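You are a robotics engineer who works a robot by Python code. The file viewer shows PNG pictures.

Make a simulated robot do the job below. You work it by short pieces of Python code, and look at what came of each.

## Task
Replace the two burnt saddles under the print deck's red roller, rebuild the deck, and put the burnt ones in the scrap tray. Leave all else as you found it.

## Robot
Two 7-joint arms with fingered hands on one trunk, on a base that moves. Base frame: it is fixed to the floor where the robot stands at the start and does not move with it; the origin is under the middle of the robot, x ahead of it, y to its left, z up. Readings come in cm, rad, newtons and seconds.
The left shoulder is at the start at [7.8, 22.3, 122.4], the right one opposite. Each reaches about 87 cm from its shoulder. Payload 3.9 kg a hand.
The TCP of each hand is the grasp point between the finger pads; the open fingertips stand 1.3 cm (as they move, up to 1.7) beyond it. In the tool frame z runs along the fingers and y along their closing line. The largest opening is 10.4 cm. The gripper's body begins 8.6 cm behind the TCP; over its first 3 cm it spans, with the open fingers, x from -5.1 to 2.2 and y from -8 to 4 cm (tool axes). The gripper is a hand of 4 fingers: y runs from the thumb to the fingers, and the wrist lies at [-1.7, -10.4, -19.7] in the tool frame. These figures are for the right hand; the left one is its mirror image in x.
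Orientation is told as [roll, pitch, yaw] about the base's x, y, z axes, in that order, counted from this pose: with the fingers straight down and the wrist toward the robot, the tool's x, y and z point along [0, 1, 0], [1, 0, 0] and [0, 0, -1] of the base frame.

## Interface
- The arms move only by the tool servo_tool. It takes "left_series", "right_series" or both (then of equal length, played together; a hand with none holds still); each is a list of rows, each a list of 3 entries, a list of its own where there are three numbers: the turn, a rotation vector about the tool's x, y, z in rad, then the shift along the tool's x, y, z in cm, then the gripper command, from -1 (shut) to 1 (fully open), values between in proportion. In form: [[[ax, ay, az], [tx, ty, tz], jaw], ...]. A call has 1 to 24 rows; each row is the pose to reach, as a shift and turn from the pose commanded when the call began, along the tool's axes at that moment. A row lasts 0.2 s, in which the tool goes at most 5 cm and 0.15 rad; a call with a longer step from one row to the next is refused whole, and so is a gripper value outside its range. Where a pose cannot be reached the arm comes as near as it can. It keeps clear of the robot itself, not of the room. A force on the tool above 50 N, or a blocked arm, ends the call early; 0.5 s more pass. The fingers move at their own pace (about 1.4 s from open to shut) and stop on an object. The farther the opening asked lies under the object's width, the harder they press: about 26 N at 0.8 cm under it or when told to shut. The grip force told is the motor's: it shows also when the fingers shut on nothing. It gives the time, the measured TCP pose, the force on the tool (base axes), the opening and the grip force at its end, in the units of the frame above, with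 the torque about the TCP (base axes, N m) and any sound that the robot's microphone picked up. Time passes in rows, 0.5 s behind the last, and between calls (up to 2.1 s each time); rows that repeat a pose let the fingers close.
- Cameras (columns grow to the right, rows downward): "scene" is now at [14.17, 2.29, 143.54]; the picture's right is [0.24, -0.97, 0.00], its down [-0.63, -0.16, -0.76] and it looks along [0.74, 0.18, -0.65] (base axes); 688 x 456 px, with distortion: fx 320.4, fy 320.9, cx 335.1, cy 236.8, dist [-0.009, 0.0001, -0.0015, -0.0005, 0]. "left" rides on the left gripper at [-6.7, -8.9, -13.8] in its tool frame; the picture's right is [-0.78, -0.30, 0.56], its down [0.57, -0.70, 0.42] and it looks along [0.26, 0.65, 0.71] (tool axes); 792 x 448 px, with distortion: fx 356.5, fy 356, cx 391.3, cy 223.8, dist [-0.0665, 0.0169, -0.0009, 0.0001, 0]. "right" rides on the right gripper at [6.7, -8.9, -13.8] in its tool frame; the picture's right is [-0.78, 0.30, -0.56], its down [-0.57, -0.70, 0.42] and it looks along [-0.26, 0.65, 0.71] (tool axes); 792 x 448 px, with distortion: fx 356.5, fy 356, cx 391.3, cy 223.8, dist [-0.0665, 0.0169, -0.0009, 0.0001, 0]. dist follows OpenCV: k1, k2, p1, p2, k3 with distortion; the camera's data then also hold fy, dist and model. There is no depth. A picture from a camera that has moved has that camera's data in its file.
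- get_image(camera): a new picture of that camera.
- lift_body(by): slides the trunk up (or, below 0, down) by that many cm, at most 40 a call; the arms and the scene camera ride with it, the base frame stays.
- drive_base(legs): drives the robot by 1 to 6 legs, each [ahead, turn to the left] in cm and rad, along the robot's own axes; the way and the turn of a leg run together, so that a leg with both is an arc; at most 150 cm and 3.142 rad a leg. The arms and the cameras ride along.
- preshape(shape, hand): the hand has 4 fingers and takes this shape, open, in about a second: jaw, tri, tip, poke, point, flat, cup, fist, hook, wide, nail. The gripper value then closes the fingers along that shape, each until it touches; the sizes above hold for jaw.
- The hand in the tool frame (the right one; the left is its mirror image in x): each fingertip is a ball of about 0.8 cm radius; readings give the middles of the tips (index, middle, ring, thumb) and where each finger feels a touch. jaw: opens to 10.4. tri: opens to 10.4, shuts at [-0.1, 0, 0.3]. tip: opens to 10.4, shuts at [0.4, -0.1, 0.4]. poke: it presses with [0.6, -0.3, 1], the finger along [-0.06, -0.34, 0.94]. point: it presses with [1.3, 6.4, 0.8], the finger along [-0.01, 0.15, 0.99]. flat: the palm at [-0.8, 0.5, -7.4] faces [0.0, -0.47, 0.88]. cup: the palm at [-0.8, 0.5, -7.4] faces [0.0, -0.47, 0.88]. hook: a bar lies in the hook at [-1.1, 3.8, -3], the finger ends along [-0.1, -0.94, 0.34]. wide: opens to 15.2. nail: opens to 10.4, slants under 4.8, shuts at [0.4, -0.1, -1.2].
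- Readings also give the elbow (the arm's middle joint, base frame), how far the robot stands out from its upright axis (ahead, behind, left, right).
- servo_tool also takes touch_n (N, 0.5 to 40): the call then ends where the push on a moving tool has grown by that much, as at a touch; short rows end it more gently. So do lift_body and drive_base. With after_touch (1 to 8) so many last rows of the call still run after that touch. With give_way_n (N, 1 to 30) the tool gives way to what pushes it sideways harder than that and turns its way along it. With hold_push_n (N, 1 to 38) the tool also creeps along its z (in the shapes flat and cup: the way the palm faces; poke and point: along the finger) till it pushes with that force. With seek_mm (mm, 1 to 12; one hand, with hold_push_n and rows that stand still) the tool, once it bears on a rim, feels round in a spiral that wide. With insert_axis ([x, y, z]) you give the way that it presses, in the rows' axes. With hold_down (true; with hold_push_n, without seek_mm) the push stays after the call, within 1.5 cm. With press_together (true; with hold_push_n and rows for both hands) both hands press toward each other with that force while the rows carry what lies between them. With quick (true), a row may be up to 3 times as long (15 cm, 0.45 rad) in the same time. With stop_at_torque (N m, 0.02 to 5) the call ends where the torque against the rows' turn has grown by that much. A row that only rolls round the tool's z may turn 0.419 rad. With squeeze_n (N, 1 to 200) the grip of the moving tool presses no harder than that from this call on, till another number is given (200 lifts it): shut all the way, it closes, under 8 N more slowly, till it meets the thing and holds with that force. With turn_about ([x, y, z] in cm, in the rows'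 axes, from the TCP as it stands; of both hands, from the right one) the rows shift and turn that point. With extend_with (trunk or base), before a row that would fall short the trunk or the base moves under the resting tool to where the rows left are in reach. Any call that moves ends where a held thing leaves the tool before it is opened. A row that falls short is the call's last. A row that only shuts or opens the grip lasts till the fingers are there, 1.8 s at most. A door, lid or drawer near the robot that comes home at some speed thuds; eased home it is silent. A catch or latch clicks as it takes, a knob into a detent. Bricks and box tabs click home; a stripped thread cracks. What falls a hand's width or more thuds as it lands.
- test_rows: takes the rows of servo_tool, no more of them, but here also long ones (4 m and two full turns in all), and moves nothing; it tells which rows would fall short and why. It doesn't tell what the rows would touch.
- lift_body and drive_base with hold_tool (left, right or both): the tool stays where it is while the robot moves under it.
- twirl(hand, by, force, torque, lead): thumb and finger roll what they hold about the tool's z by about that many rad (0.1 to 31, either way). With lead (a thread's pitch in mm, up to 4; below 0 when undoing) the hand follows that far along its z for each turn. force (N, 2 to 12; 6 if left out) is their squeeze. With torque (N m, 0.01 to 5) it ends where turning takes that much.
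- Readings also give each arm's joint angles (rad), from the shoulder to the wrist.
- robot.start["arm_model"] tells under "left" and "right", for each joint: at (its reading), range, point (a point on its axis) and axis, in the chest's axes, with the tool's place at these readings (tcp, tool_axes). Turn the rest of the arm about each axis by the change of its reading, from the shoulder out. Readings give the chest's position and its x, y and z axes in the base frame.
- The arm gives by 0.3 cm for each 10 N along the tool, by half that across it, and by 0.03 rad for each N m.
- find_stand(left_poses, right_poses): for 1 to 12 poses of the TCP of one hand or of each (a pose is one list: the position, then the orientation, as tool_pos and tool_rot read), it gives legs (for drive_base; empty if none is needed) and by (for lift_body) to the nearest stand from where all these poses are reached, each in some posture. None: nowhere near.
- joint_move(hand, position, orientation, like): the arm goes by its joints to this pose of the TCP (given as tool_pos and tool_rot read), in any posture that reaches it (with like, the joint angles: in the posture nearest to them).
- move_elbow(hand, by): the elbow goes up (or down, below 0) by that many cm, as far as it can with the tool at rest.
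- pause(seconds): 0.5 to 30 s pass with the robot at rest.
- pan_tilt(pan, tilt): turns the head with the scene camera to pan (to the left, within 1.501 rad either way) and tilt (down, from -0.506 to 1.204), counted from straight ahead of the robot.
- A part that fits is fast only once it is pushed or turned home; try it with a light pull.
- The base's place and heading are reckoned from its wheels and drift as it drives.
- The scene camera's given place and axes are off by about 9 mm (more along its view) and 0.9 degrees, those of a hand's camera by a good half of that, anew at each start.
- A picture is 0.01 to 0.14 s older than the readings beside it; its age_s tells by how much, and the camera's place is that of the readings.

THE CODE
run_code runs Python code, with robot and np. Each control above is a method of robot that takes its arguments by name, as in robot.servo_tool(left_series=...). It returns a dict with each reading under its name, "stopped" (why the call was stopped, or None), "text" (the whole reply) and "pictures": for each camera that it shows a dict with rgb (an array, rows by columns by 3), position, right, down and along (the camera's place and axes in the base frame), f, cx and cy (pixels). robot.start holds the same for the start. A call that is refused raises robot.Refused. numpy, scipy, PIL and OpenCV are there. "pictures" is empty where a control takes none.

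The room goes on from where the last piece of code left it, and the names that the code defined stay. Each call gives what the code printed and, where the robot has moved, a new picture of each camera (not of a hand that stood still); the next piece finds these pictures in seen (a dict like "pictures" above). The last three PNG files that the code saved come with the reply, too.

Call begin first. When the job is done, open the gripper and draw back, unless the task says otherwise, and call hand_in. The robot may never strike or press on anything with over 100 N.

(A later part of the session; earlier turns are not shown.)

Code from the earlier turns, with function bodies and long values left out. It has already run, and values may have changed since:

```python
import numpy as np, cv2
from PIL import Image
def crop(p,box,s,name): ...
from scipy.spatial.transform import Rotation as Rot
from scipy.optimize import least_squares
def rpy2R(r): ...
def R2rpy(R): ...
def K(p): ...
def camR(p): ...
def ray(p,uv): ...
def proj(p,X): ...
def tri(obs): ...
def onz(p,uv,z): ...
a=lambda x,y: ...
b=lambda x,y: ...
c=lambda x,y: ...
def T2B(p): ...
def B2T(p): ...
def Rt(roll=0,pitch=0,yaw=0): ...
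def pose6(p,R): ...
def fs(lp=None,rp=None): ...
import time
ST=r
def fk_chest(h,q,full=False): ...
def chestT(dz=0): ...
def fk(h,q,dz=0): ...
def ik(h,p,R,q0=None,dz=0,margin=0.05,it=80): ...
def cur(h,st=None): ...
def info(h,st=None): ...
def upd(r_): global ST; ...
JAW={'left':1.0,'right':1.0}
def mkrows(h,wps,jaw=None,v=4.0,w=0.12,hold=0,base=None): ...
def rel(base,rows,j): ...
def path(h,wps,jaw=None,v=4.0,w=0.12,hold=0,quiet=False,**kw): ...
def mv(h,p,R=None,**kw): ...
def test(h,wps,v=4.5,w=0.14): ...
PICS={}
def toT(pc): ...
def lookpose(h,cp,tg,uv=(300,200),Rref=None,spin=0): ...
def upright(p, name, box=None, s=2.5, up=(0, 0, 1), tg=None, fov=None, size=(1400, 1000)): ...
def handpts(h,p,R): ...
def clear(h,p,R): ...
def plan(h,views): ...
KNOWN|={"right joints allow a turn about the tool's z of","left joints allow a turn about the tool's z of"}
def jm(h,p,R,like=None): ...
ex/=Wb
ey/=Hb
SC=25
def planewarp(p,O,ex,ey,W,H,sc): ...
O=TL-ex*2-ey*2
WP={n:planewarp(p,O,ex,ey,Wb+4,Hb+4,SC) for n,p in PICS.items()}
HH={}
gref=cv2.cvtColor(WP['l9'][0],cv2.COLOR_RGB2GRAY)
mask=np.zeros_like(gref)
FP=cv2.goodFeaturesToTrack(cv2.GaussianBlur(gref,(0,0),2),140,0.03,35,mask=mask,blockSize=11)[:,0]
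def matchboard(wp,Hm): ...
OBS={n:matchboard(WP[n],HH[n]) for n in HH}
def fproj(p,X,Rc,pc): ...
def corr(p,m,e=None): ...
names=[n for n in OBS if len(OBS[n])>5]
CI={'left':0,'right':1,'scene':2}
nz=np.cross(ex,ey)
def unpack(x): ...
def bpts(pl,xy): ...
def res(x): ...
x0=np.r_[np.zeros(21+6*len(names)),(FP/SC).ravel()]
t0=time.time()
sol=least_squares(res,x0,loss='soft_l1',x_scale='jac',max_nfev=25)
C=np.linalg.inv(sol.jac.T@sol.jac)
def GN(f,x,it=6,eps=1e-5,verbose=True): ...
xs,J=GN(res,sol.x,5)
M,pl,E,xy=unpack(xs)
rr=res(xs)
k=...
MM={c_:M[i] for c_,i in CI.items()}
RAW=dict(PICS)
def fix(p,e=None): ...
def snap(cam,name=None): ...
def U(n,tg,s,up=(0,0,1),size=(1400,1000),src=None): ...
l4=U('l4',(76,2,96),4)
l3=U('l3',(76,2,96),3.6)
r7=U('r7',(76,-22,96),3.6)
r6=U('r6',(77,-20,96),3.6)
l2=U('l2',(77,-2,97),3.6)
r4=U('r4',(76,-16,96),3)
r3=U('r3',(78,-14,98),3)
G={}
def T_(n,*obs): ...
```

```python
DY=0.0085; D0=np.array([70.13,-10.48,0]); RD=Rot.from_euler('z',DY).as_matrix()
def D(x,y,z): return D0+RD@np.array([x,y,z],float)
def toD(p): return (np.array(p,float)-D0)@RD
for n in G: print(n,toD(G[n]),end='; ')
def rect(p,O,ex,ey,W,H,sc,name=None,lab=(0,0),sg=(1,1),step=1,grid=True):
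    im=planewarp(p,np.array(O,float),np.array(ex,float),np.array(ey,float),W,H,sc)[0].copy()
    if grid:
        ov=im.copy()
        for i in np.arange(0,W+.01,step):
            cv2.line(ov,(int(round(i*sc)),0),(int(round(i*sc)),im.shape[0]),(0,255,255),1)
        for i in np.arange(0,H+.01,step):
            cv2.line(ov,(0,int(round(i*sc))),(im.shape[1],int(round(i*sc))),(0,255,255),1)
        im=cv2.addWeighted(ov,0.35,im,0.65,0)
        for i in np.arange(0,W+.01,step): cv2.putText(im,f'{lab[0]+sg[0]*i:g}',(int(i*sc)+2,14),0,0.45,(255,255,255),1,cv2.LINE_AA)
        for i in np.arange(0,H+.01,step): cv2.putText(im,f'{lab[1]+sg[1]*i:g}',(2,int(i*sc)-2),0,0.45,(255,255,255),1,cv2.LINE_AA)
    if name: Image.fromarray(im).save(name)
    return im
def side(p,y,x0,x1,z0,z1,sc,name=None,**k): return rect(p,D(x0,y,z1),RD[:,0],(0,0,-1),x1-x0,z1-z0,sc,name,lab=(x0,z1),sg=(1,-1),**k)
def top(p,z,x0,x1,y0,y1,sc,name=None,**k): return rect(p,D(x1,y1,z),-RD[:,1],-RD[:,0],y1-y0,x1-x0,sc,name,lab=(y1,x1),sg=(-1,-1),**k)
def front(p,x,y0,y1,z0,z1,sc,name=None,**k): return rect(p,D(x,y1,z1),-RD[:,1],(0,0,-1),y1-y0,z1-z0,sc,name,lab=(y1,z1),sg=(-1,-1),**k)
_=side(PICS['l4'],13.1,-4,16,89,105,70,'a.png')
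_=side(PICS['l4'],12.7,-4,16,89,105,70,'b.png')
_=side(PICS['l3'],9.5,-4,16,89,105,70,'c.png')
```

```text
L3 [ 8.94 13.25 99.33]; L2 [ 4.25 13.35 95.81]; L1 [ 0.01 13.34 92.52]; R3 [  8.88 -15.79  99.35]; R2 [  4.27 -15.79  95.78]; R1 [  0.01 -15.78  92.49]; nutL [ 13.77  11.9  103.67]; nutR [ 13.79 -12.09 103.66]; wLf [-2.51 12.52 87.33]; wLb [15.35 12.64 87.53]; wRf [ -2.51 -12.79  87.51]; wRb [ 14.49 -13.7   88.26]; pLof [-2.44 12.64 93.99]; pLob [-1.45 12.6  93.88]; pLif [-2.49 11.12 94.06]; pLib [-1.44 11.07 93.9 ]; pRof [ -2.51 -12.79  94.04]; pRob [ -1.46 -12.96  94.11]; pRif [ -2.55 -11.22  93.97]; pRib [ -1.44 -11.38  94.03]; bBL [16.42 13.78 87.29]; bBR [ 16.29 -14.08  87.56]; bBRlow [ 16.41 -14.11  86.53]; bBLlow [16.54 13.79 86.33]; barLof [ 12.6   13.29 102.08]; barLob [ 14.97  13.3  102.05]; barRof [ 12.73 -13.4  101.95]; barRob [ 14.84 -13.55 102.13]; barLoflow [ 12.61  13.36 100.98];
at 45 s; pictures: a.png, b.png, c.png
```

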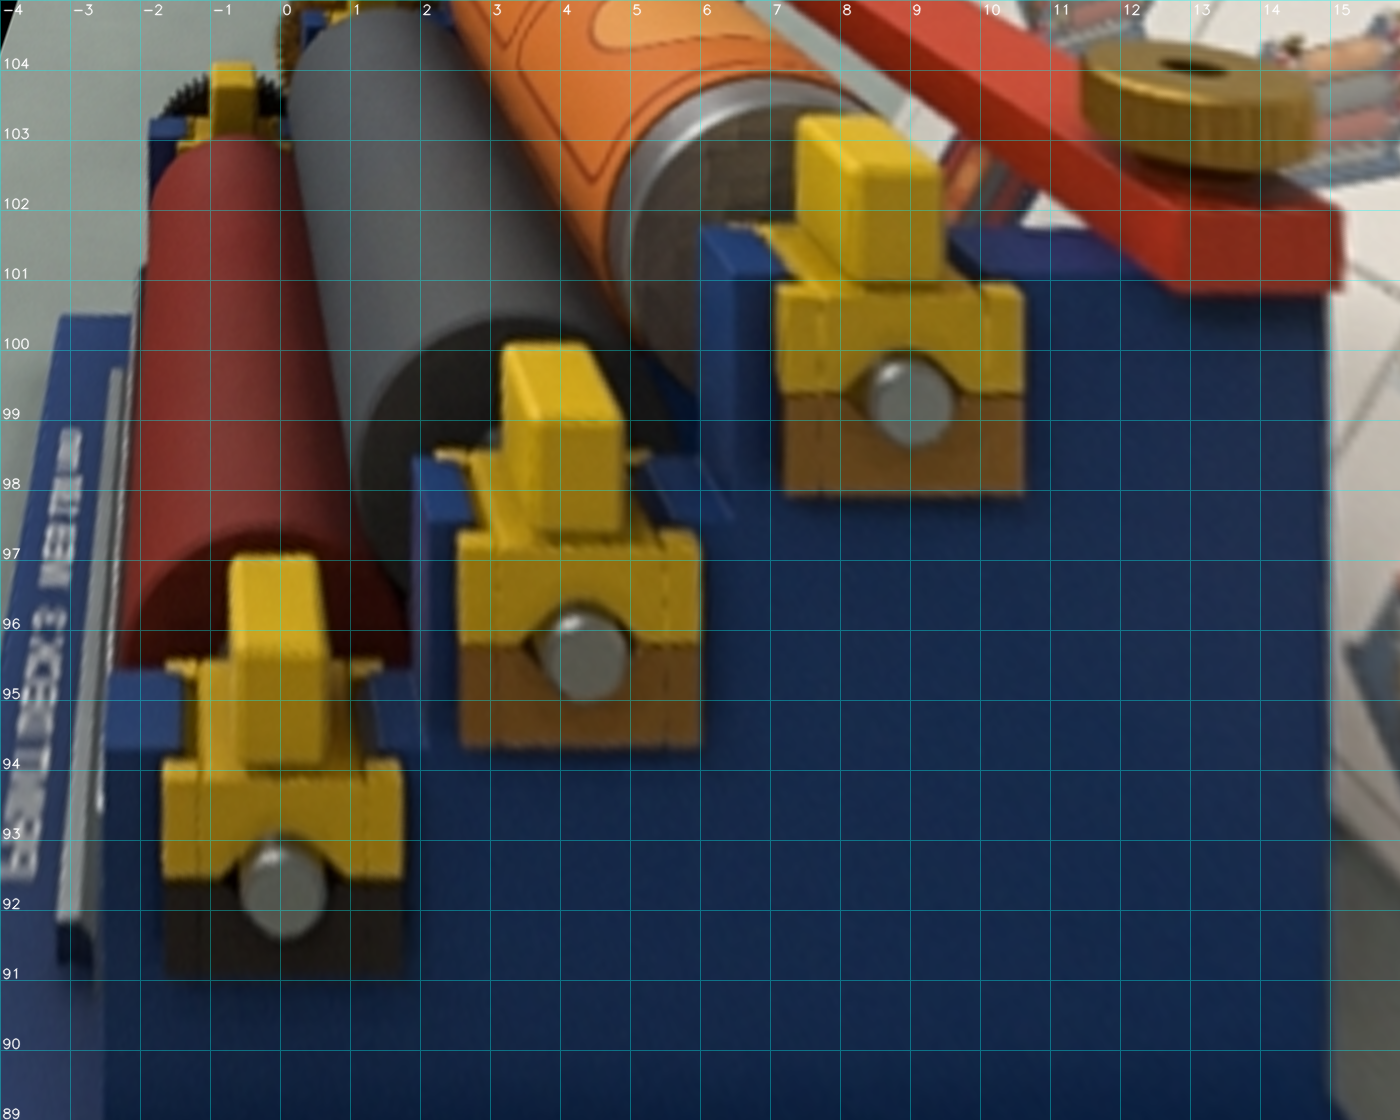

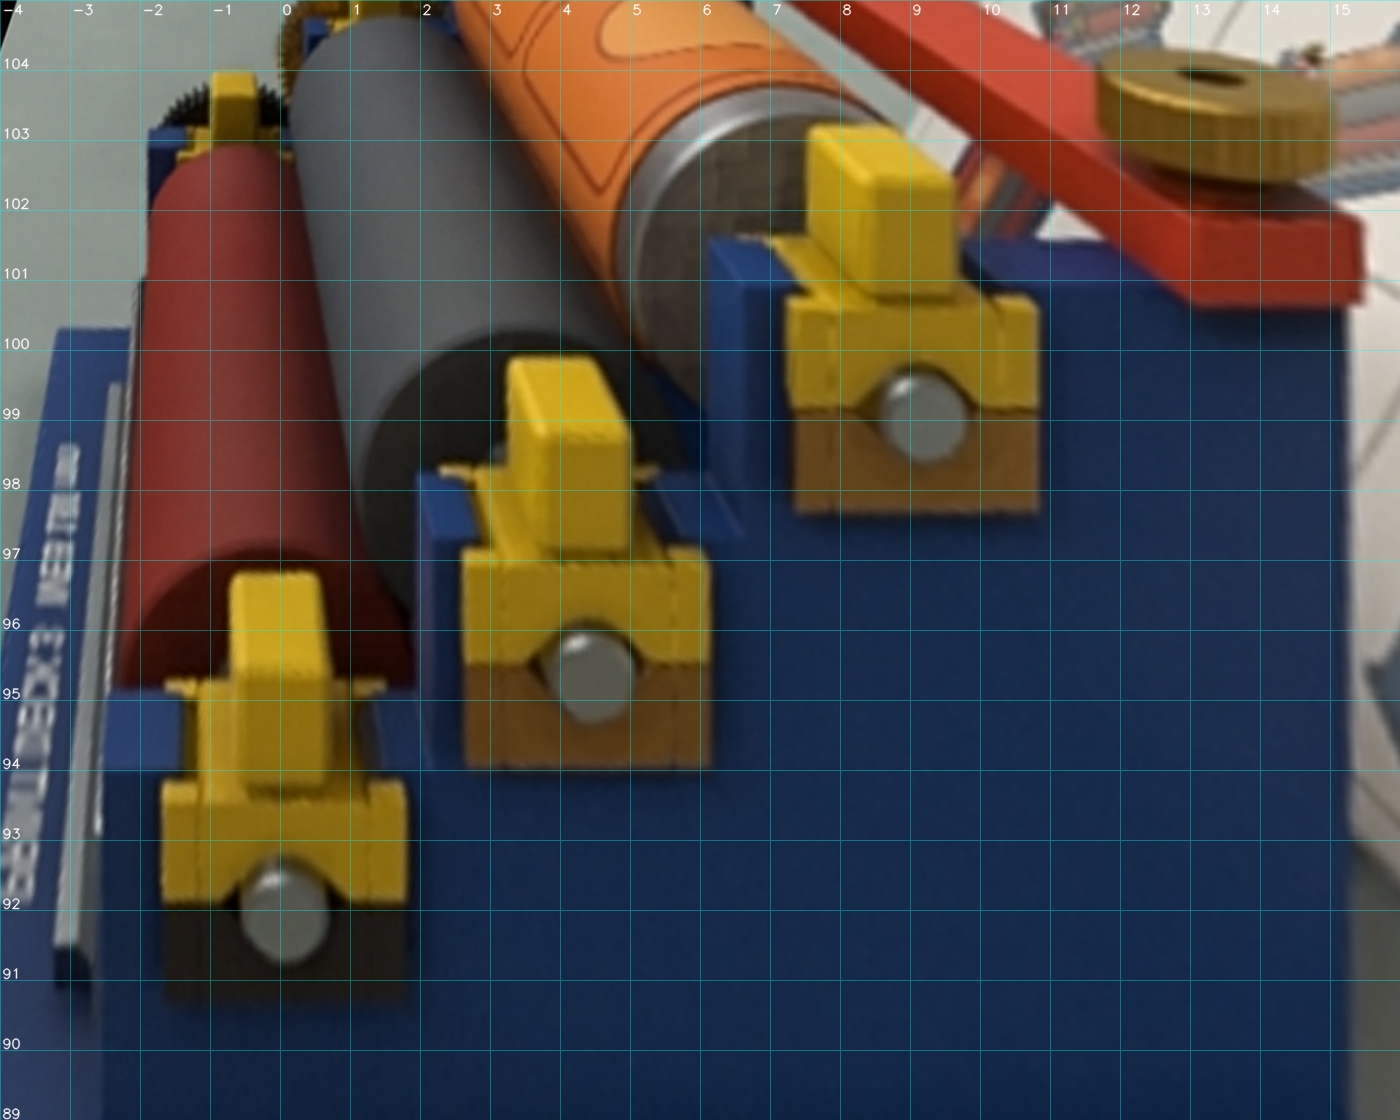

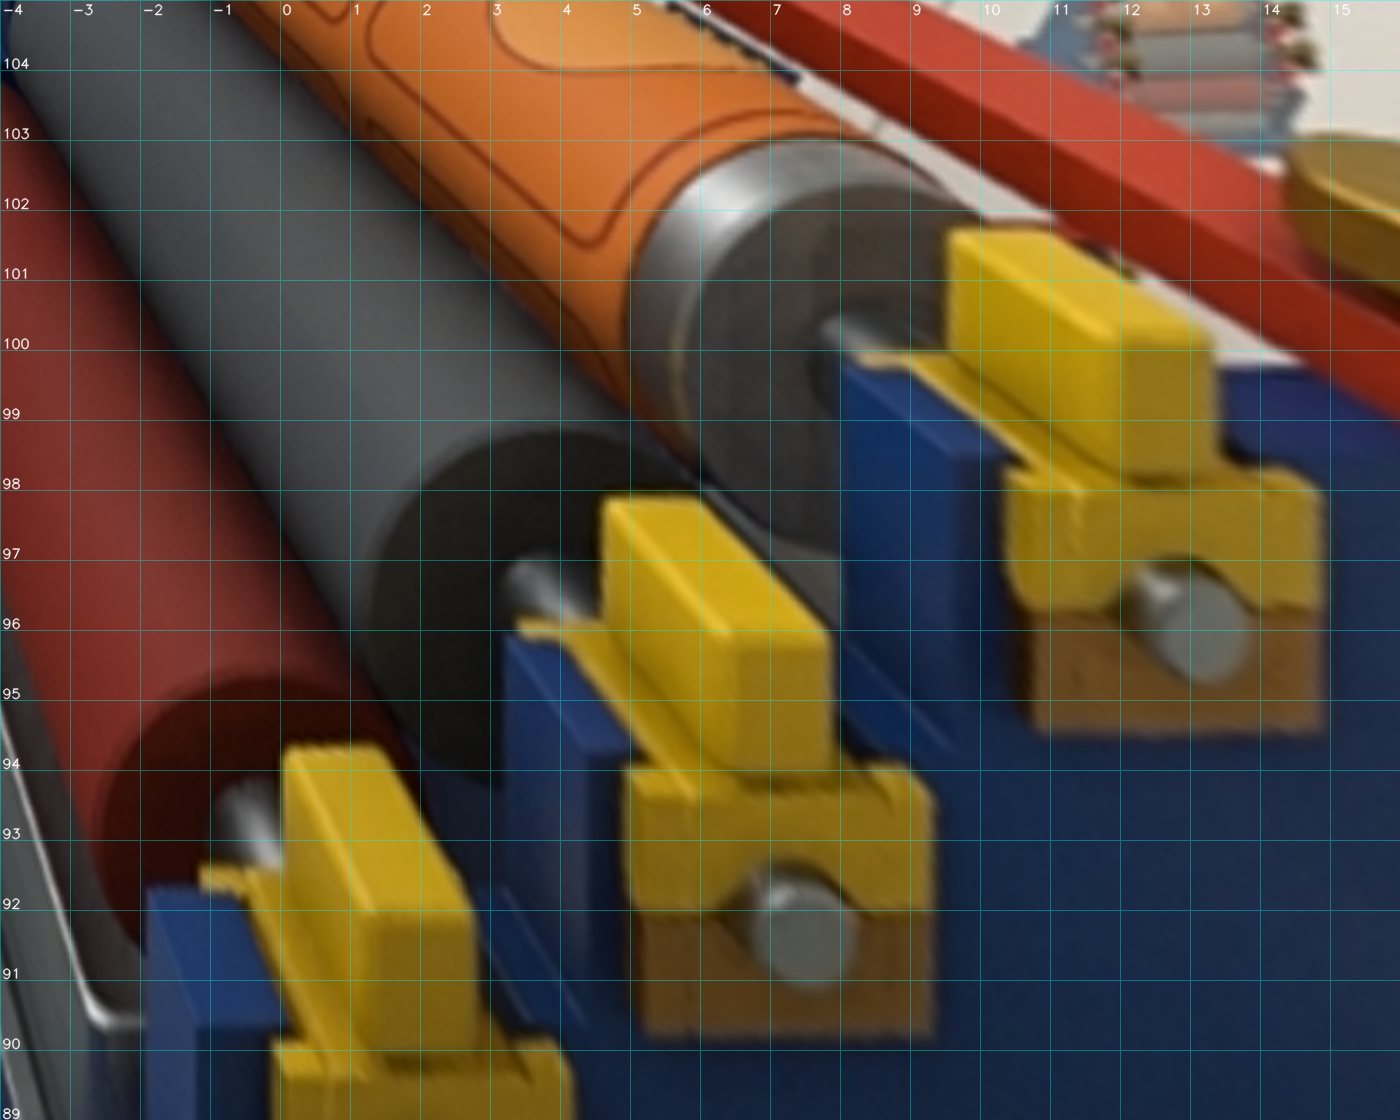

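```python
D0=np.array([70.13,-10.56,0])
AX=[(0.0,92.5),(4.27,95.8),(8.91,99.35)]
def circ(x,y,z,r,n=48): return np.array([D(x+r*np.cos(a),y,z+r*np.sin(a)) for a in np.linspace(0,2*np.pi,n)])
def boxl(x0,x1,y0,y1,z0,z1,F=None):
    F=F or D; L=[]
    for z in(z0,z1): L.append(np.array([F(x0,y0,z),F(x1,y0,z),F(x1,y1,z),F(x0,y1,z),F(x0,y0,z)]))
    for x in(x0,x1):
        for y in(y0,y1): L.append(np.array([F(x,y,z0),F(x,y,z1)]))
    return L
def draw(u,lines,name,col=(0,255,0)):
    im=u['rgb'].copy()
    for L_ in lines:
        q=proj(u,L_); cv2.polylines(im,[(q*16).astype(np.int32)],False,col,1,cv2.LINE_AA,4)
    Image.fromarray(im).save(name); return im
RR=[2.5,2.8,3.0]; RL=[9,9,9.4]
def model():
    L=[]
    for (x,z),r_,l_ in zip(AX,RR,RL):
        for s in(1,-1):
            L+=[circ(x,s*l_,z,r_),circ(x,s*l_,z,0.8)]
            L+=boxl(x-.6,x+.6,s*11,s*13,z+1.4,z+3.2)+boxl(x-1.7,x+1.7,s*10.8,s*13.2,z,z+1.4)
        L+=[circ(x,-13.4,z,r_+.1),circ(x,-14.2,z,r_+.1),circ(x,-15.7,z,1.2),circ(x,-14.2,z,1.2),circ(x,-15.7,z,.6)]
    L+=boxl(12.68,14.88,-13.4,13.4,101,102.05)
    return L
draw(upright(PICS['r6'],None,tg=D(5,-10,96),s=4.2),model(),'a.png')
draw(upright(PICS['r4'],None,tg=D(5,-10,96),s=5),model(),'b.png')
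draw(upright(PICS['l2'],None,tg=D(5,9,96),s=5),model(),'c.png')
```

```text
at 45 s; pictures: a.png, b.png, c.png
```

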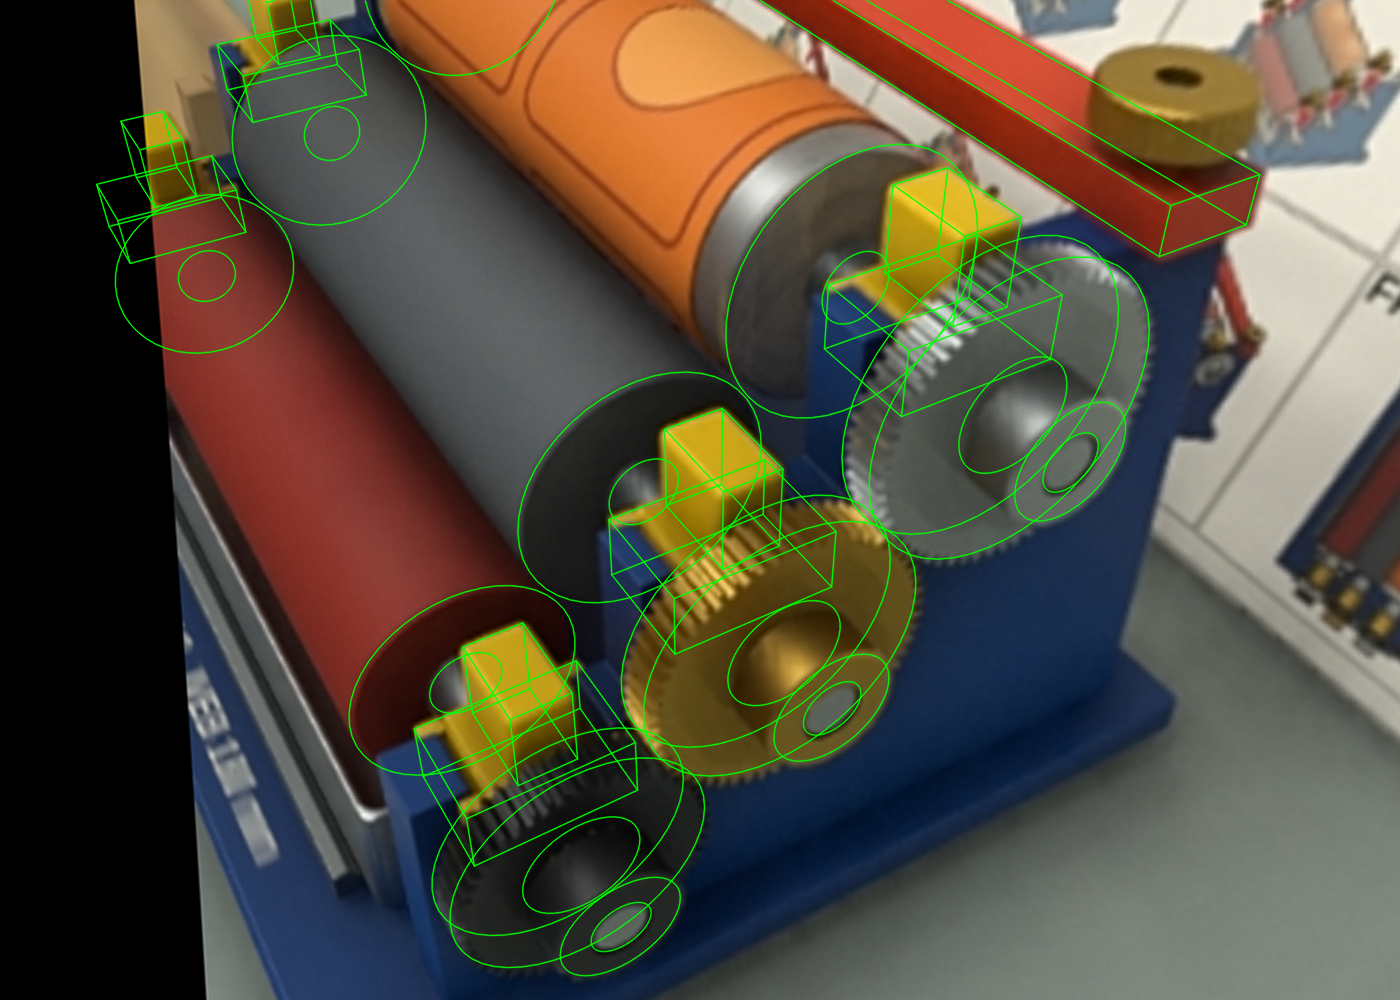

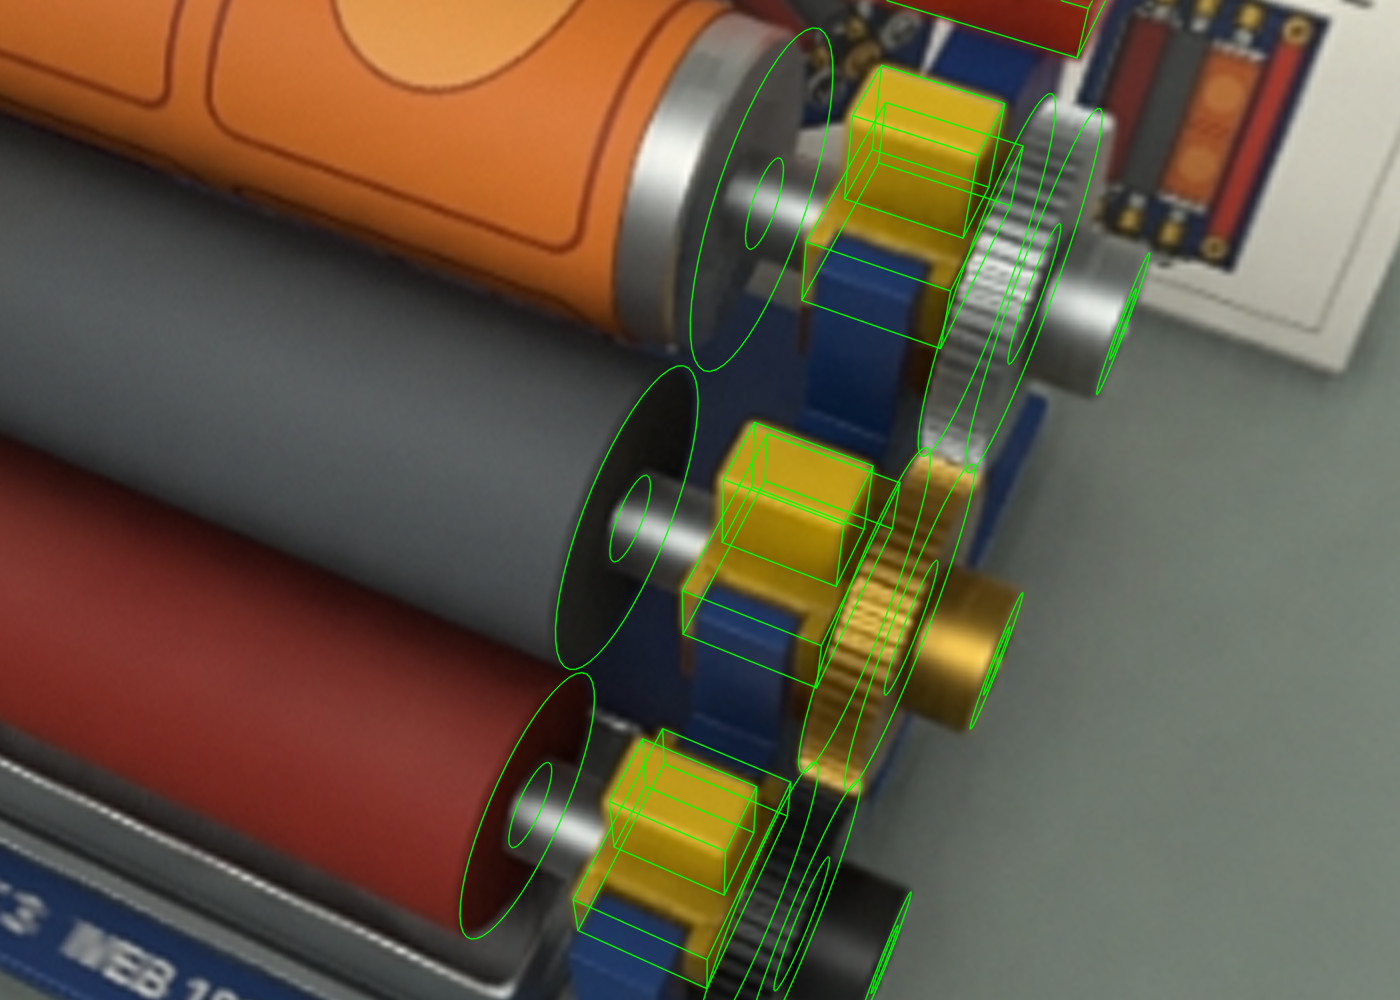

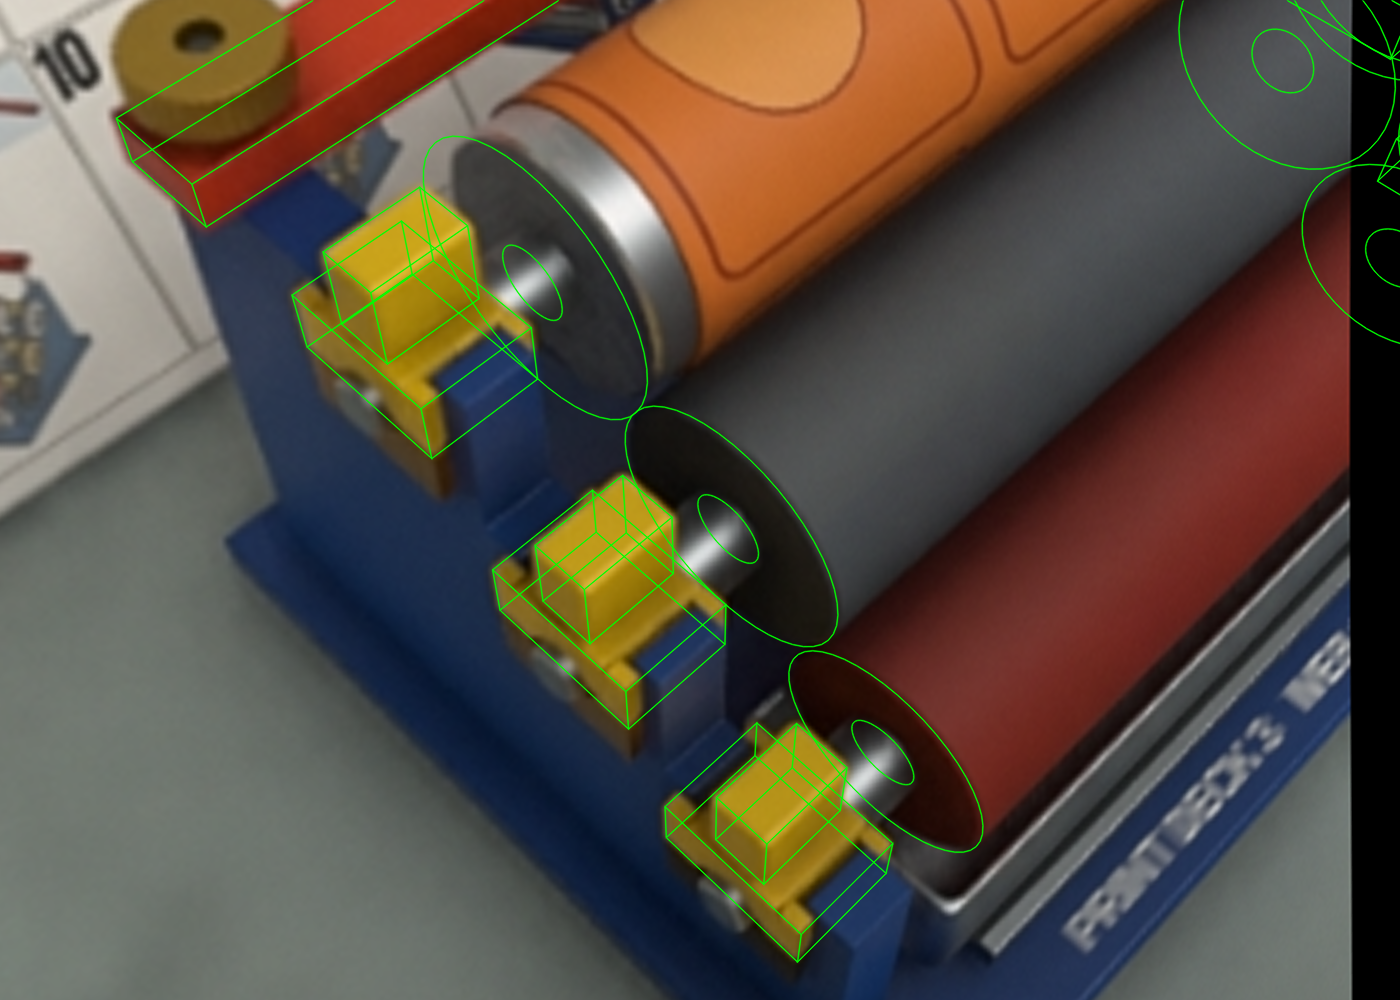

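```python
RL=[9,9,9]
def shape(h,s):
    upd(robot.preshape(shape=s,hand=h)); JAW[h]=1.0; print(h,s,ST[h+'_fingertips'],ST[h+'_grip_width'])
def grip(h,j,n=1,quiet=False,**kw):
    JAW[h]=j; upd(robot.servo_tool(**{h+'_series':[[[0,0,0],[0,0,0],float(j)]]*n},**kw))
    if not quiet: info(h); print('   tips',ST[h+'_fingertips'])
pL,RL_=lookpose('left',np.array((66,12,124.)),(68,-18,121),(570,240),Rref=Rt(0,-0.6,-1.3))
print(pL,R2rpy(RL_),clear('left',pL,RL_))
test('left',[((72,16,118),Rt()),(pL,RL_)])
test('right',[((68,-18,118),Rt())])
```

```text
[ 75.07  -3.01 124.08] [-0.15 -1.03 -1.28] 11.8
every row is in reach
left fingertips at the last pose, as now bent (base frame): [[73.7, 14.6, 129.2], [75.8, 15.5, 129.0], [77.8, 16.8, 129.0], [71.3, 20.5, 119.0]]
every row is in reach
right fingertips at the last pose, as now bent (base frame): [[75.8, 4.5, 117.6], [76.5, 2.3, 117.5], [77.1, 0.0, 117.9], [64.6, 0.0, 117.8]]
at 45 s; pictures: scene
```

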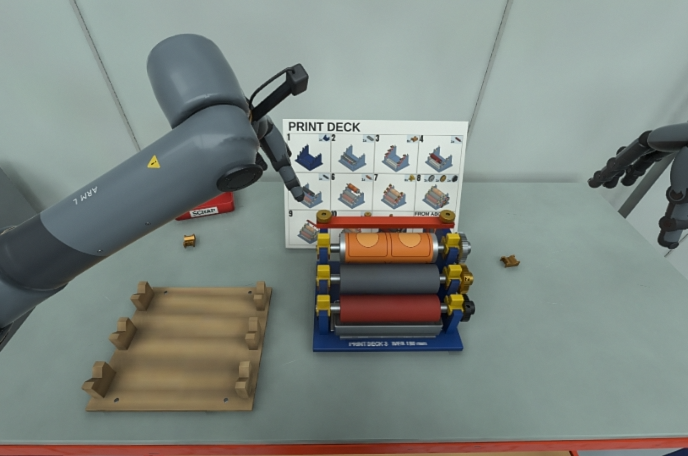

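```python
path('left',[((72,16,118),Rt()),(pL,RL_)])
mv('right',(68,-18,118),Rt())
def wj(w): return float(np.clip(2*w/10.4-1,-1,1))
shape('right','tip')
ims=[]
for w_ in (3.2,1.8):
    grip('right',wj(w_),n=2)
    p=snap('left',f'tip{w_}'); pr,Rr_=cur('right')
    ims.append(rect(p,pr+Rr_@[0.4,-10,-13],Rr_[:,1],Rr_[:,2],20,16,35,lab=(-10,-13)))
grip('right',wj(7.5),n=2); shape('right','jaw')
for w_ in (7.5,5.6):
    grip('right',wj(w_),n=2)
    p=snap('left',f'jaw{w_}'); pr,Rr_=cur('right')
    ims.append(rect(p,pr+Rr_@[0.6,-10,-13],Rr_[:,1],Rr_[:,2],20,16,35,lab=(-10,-13)))
Image.fromarray(np.vstack([np.hstack(ims[:2]),np.hstack(ims[2:])])).save('a.png')
```

```text
[left t=49.0] p=[ 75.06  -2.93 124.09] rpy=[-0.154, -1.032, -1.279] F=[-0.4  0.4  0.1] M=[-0.02  0.01 -0.01] w=10.38 gf=0.1 stop=None 
[right t=50.6] p=[ 68.15 -17.96 117.83] rpy=[-0.001, 0.002, 0.001] F=[ 0.1  1.6 -1.1] M=[-0.02 -0.04 -0.02] w=10.38 gf=0.1 stop=None 
right tip [[1.13, 5.78, 0.31], [-1.15, -0.22, -4.36], [-2.98, -0.64, -4.96], [0.02, -6.02, 0.1]] 9.83
   >> left_mean force: [0.06, 0.13, -0.15] | right_mean force: [-0.02, 0.05, -0.22]
[right t=53.5] p=[ 68.07 -17.95 117.74] rpy=[-0.001, 0.002, 0.002] F=[0.2 0.5 0.2] M=[-0.02  0.02  0.01] w=3.04 gf=0.1 stop=None {'right_mean force': [-0.02, 0.05, -0.22]}
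   tips [[0.91, 2.21, 0.38], [-1.16, -0.33, -4.61], [-3.01, -0.7, -5.37], [-0.01, -2.44, 0.19]]
   >> left_mean force: [0.2, -0.21, 0.19] | right_mean force: [0.3, -0.14, -0.02]
[right t=54.8] p=[ 68.07 -17.95 117.74] rpy=[-0.001, 0.002, 0.002] F=[-0.3 -0.1 -1.1] M=[-0.02  0.04  0.  ] w=1.62 gf=0.1 stop=None {'right_mean force': [0.3, -0.14, -0.02]}
   tips [[0.78, 1.59, 0.41], [-1.16, -0.33, -4.61], [-3.01, -0.7, -5.37], [-0.08, -1.83, 0.24]]
   >> left_mean force: [-0.04, 0.04, -0.01] | right_mean force: [0.01, -0.03, -0.05]
[right t=56.1] p=[ 68.07 -17.95 117.74] rpy=[-0.001, 0.002, 0.002] F=[ 0.4  0.6 -0.7] M=[-0.    0.03 -0.03] w=7.4 gf=0.0 stop=None {'right_mean force': [0.01, -0.03, -0.05]}
   tips [[1.13, 4.33, 0.31], [-1.16, -0.33, -4.61], [-3.01, -0.7, -5.37], [-0.05, -4.56, 0.31]]
right jaw [[1.16, 5.78, 0.32], [-1.07, 5.41, 0.36], [-3.49, 5.11, 0.2], [-0.06, -6.03, 0.06]] 9.16
   >> left_mean force: [0.12, -0.35, -0.07] | right_mean force: [0.02, 0.02, -0.15]
[right t=58.5] p=[ 68.07 -17.96 117.74] rpy=[-0.001, 0.002, 0.002] F=[-0.1 -0.6 -0.2] M=[-0.    0.03 -0.01] w=7.64 gf=0.0 stop=None {'right_mean force': [0.02, 0.02, -0.15]}
   tips [[1.13, 4.48, 0.42], [-1.04, 4.5, 0.38], [-3.27, 4.49, -0.02], [-0.03, -4.6, 0.26]]
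   >> left_mean force: [0.07, 0.23, 0.0] | right_mean force: [0.05, -0.09, 0.14]
[right t=59.9] p=[ 68.07 -17.95 117.74] rpy=[-0.001, 0.002, 0.002] F=[-0.1 -0.6  0. ] M=[-0.   -0.01  0.  ] w=5.59 gf=0.1 stop=None {'right_mean force': [0.05, -0.09, 0.14]}
   tips [[0.98, 3.65, 0.48], [-1.1, 3.55, 0.36], [-3.28, 3.48, -0.01], [-0.03, -3.6, 0.27]]
at 60 s; pictures: scene, right, left, a.png
```

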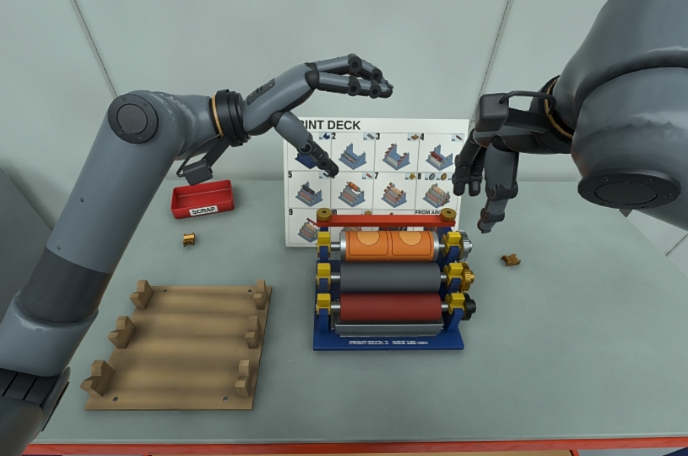

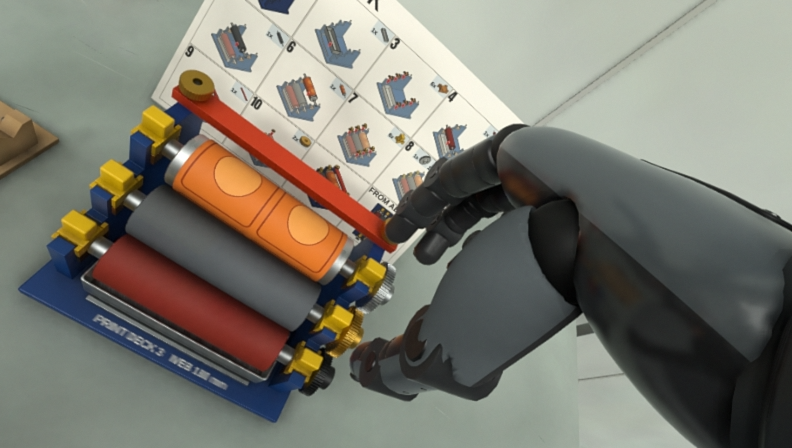

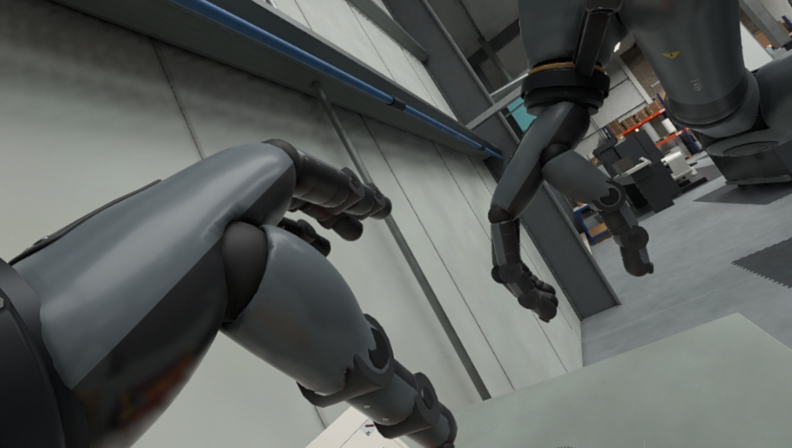

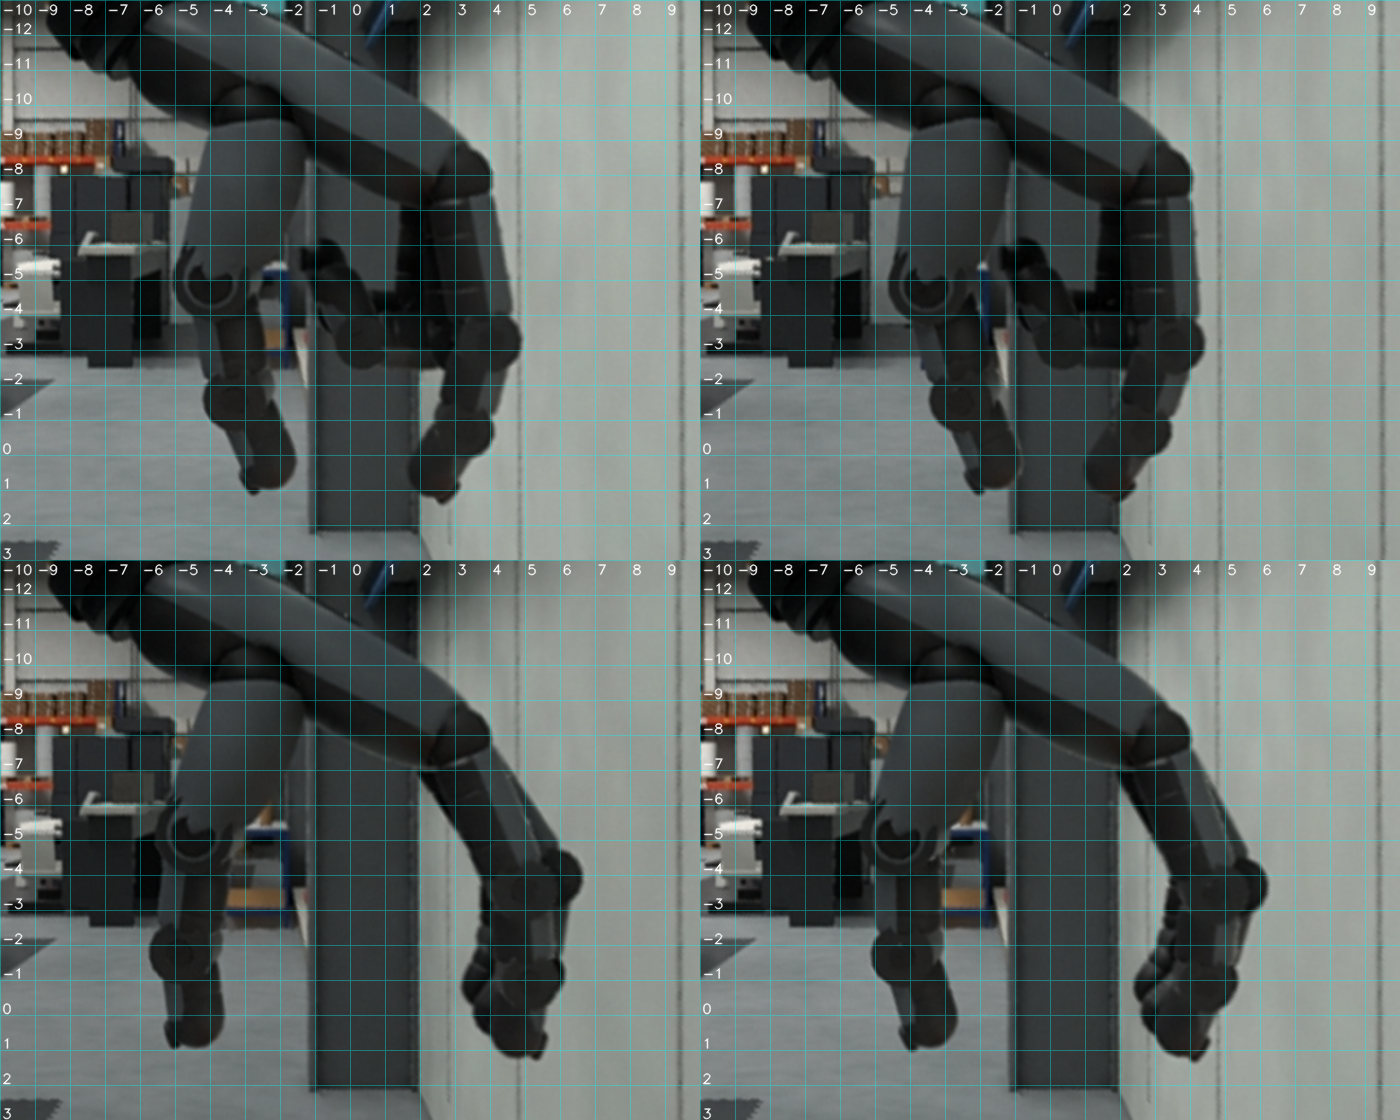

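```python
KNOWN|={'left_mean force','right_mean force'}
def info(h,st=None):
    st=st or ST
    p,R=cur(h,st)
    mf=st.get(h+'_mean force')
    print(f"[{h} t={st['t']}] T={p} D={toD(p)} rpy={np.round(R2rpy(R),3).tolist()} F={B2T(st[h+'_ft_force']).round(1)}"+(f" Fm={B2T(mf).round(2)}" if mf else '')+f" M={B2T(st[h+'_wrist_torque']).round(2)} w={st[h+'_grip_width']} gf={st[h+'_grip_force']} stop={st['stopped']}")
def Rax(v): return Rot.from_rotvec(np.array(v,float)).as_matrix()
def RG(al): return RD@Rax([0,al,0])@Rt(np.pi/2)
def iktrace(h,wps,dz=0,q=None):
    q=np.array(ST[h+'_joint angles']) if q is None else q; pp,Rp=cur(h)
    for p,R in wps:
        R=Rp if R is None else R
        rows,_=mkrows(h,[(p,R)],base=(pp,Rp)); me=0
        for pi,Ri in rows:
            q,e1,e2=ik(h,pi,Ri,q,dz=dz); me=max(me,e1+30*e2)
        pts=fk(h,q,dz)[2]
        print(np.array(p,float),R2rpy(R),q,'err',round(me,2),'elbow',pts[3],'wrist',pts[5]); pp,Rp=np.array(p,float),R
for al in (0.8,1.2):
    print(al,RG(al)[:,1])
    W=[((68,-38,112),Rt(0.8)),(D(8.91,-20,99.35),RG(al)),(D(8.91,-15.7,99.35),None),(D(0,-20,92.5),None),(D(0,-15.7,92.5),None),(D(0,-25,100),None),((70,-45,97),Rt(0,0,-al)),((70,-45,89),None)]
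    iktrace('right',W); 
    try: test('right',W)
    except Exception as e: print(e)
```

```text
0.8 [ 0.7   0.01 -0.72]
[ 68. -38. 112.] [0.8 0.  0. ] [ 0.21  0.56  0.75  2.1   1.42 -1.88  0.52] err 0.97 elbow [ 37.21 -39.24  99.31] wrist [ 57.55 -53.27 124.49]
[ 79.21 -30.48  99.35] [1.57 0.8  0.01] [ 0.33  0.35  0.52  1.61  1.31 -1.75  1.15] err 0.0 elbow [ 41.31 -32.92  97.3 ] wrist [ 70.89 -50.21 105.67]
[ 79.17 -26.18  99.35] [1.57 0.8  0.01] [ 0.3   0.27  0.46  1.72  1.27 -1.71  1.2 ] err 0.0 elbow [ 40.48 -30.78  96.11] wrist [ 70.86 -45.91 105.67]
[ 70.3  -30.56  92.5 ] [1.57 0.8  0.01] [ 0.05  0.24  0.57  1.79  1.35 -1.76  1.02] err 0.0 elbow [ 33.06 -30.67  94.05] wrist [ 61.98 -50.28  98.82]
[ 70.26 -26.26  92.5 ] [1.57 0.8  0.01] [ 0.01  0.15  0.5   1.89  1.29 -1.72  1.07] err 0.0 elbow [ 31.96 -28.27  93.31] wrist [ 61.95 -45.98  98.82]
[ 70.34 -35.56 100.  ] [1.57 0.8  0.01] [ 0.14  0.37  0.68  1.79  1.46 -1.89  1.16] err 0.0 elbow [ 35.55 -34.4   95.93] wrist [ 62.03 -55.28 106.32]
[ 70. -45.  97.] [ 0.   0.  -0.8] [-0.06  0.85  0.07  2.18  0.34 -1.67  1.07] err 0.0 elbow [ 30.06 -44.28 102.53] wrist [ 61.52 -38.68 116.65]
[ 70. -45.  89.] [ 0.   0.  -0.8] [-0.15  0.79 -0.05  2.08  0.21 -1.47  1.11] err 0.0 elbow [ 27.75 -42.91 101.07] wrist [ 61.52 -38.68 108.65]
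every row is in reach
right fingertips at the last pose, as now bent (base frame): [[83.4, -24.7, 88.8], [82.2, -26.5, 88.8], [81.2, -28.4, 89.2], [76.6, -22.0, 88.9]]
1.2 [ 0.36  0.   -0.93]
[ 68. -38. 112.] [0.8 0.  0. ] [ 0.21  0.56  0.75  2.1   1.42 -1.88  0.52] err 0.97 elbow [ 37.21 -39.24  99.31] wrist [ 57.55 -53.27 124.49]
[ 79.21 -30.48  99.35] [1.57 1.2  0.01] [ 0.41  0.44  0.44  1.52  1.31 -1.92  1.5 ] err 0.0 elbow [ 43.53 -34.93  99.48] wrist [ 74.03 -50.18 108.48]
[ 79.17 -26.18  99.35] [1.57 1.2  0.01] [ 0.38  0.37  0.39  1.63  1.28 -1.88  1.57] err 0.0 elbow [ 42.86 -32.97  98.11] wrist [ 73.99 -45.88 108.48]
[ 70.3  -30.56  92.5 ] [1.57 1.2  0.01] [ 0.11  0.34  0.49  1.74  1.33 -1.91  1.4 ] err 0.0 elbow [ 34.88 -33.24  95.27] wrist [ 65.12 -50.26 101.63]
[ 70.26 -26.26  92.5 ] [1.57 1.2  0.01] [ 0.08  0.27  0.43  1.85  1.28 -1.88  1.46] err 0.0 elbow [ 33.93 -31.12  94.32] wrist [ 65.08 -45.96 101.63]
[ 70.34 -35.56 100.  ] [1.57 1.2  0.01] [ 0.15  0.56  0.54  1.72  1.55 -1.96  1.52] err 0.0 elbow [ 35.71 -38.91  98.61] wrist [ 65.16 -55.26 109.13]
[ 70. -45.  97.] [ 0.   0.  -1.2] [ 0.05  1.09 -0.14  2.14  0.46 -1.85  1.63] err 0.0 elbow [ 32.91 -47.75 107.93] wrist [ 64.65 -35.87 116.65]
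[ 70. -45.  89.] [ 0.   0.  -1.2] [-0.    1.03 -0.28  2.04  0.33 -1.68  1.69] err 0.0 elbow [ 31.58 -46.84 106.11] wrist [ 64.65 -35.87 108.65]
every row is in reach
right fingertips at the last pose, as now bent (base frame): [[82.7, -26.0, 88.8], [81.0, -27.2, 88.8], [79.3, -28.6, 89.2], [77.6, -20.9, 88.9]]
at 60 s; pictures: scene
```

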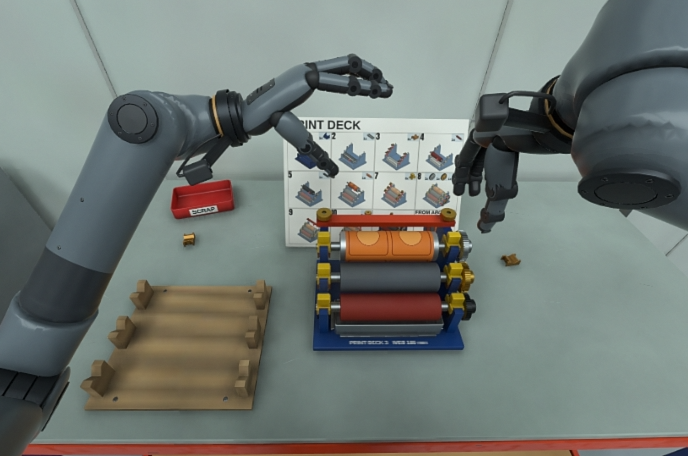

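```python
shape('right','tri'); ims=[]
for w_ in (3.4,2.1):
    grip('right',wj(w_),n=2)
    p=snap('left',f'tri{w_}'); pr,Rr_=cur('right')
    ims.append(rect(p,pr+Rr_@[0.4,-10,-13],Rr_[:,1],Rr_[:,2],20,16,35,lab=(-10,-13)))
    p=snap('right',f'trir{w_}')
Image.fromarray(np.hstack(ims)).save('a.png')
# check of the hand camera against the fingertip readings
def tipsT(h,st=None):
    st=st or ST; p,R=cur(h,st); return p+np.array(st[h+'_fingertips'])@R.T
def ballouts(u,X,r=0.8):
    L=[]
    for x in X:
        d=x-u['position'];d/=np.linalg.norm(d);a_=np.cross(d,[0.1,0.2,1]);a_/=np.linalg.norm(a_);b_=np.cross(d,a_)
        L.append(np.array([x+r*(a_*np.cos(t)+b_*np.sin(t)) for t in np.linspace(0,2*np.pi,40)]))
    return L
u=upright(p,None,tg=cur('right')[0],s=5,size=(900,700)); i1=draw(u,ballouts(u,tipsT('right')),'b.png')
u=upright(PICS['tri2.1'],None,tg=cur('right')[0]+[0,0,2],s=7,size=(900,700)); i2=draw(u,ballouts(u,tipsT('right')),'b.png')
Image.fromarray(np.hstack([i1,i2])).save('b.png')
```

```text
right tri [[1.23, 5.39, 0.42], [-1.19, 6.01, 0.41], [-2.95, -0.78, -4.88], [0.01, -5.88, 0.14]] 9.51
[right t=62.9] T=[ 68.07 -17.95 117.74] D=[ -2.12  -7.37 117.74] rpy=[-0.001, 0.002, 0.002] F=[0.6 0.3 0.3] Fm=[-0.03  0.07  0.14] M=[ 0.02 -0.01 -0.04] w=3.52 gf=0.0 stop=None
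   tips [[0.92, 2.46, 0.37], [-1.09, 2.36, 0.4], [-2.98, -0.71, -5.44], [-0.06, -2.59, 0.4]]
[right t=64.4] T=[ 68.07 -17.95 117.74] D=[ -2.12  -7.37 117.74] rpy=[-0.001, 0.002, 0.002] F=[ 1.6  0.3 -0.2] Fm=[0.26 0.09 0.3 ] M=[ 0.02 -0.02 -0.04] w=2.01 gf=0.0 stop=None
   tips [[0.82, 1.94, 0.36], [-1.11, 1.76, 0.34], [-2.98, -0.71, -5.44], [0.03, -2.0, 0.27]]
at 64 s; pictures: scene, right, a.png, b.png
```

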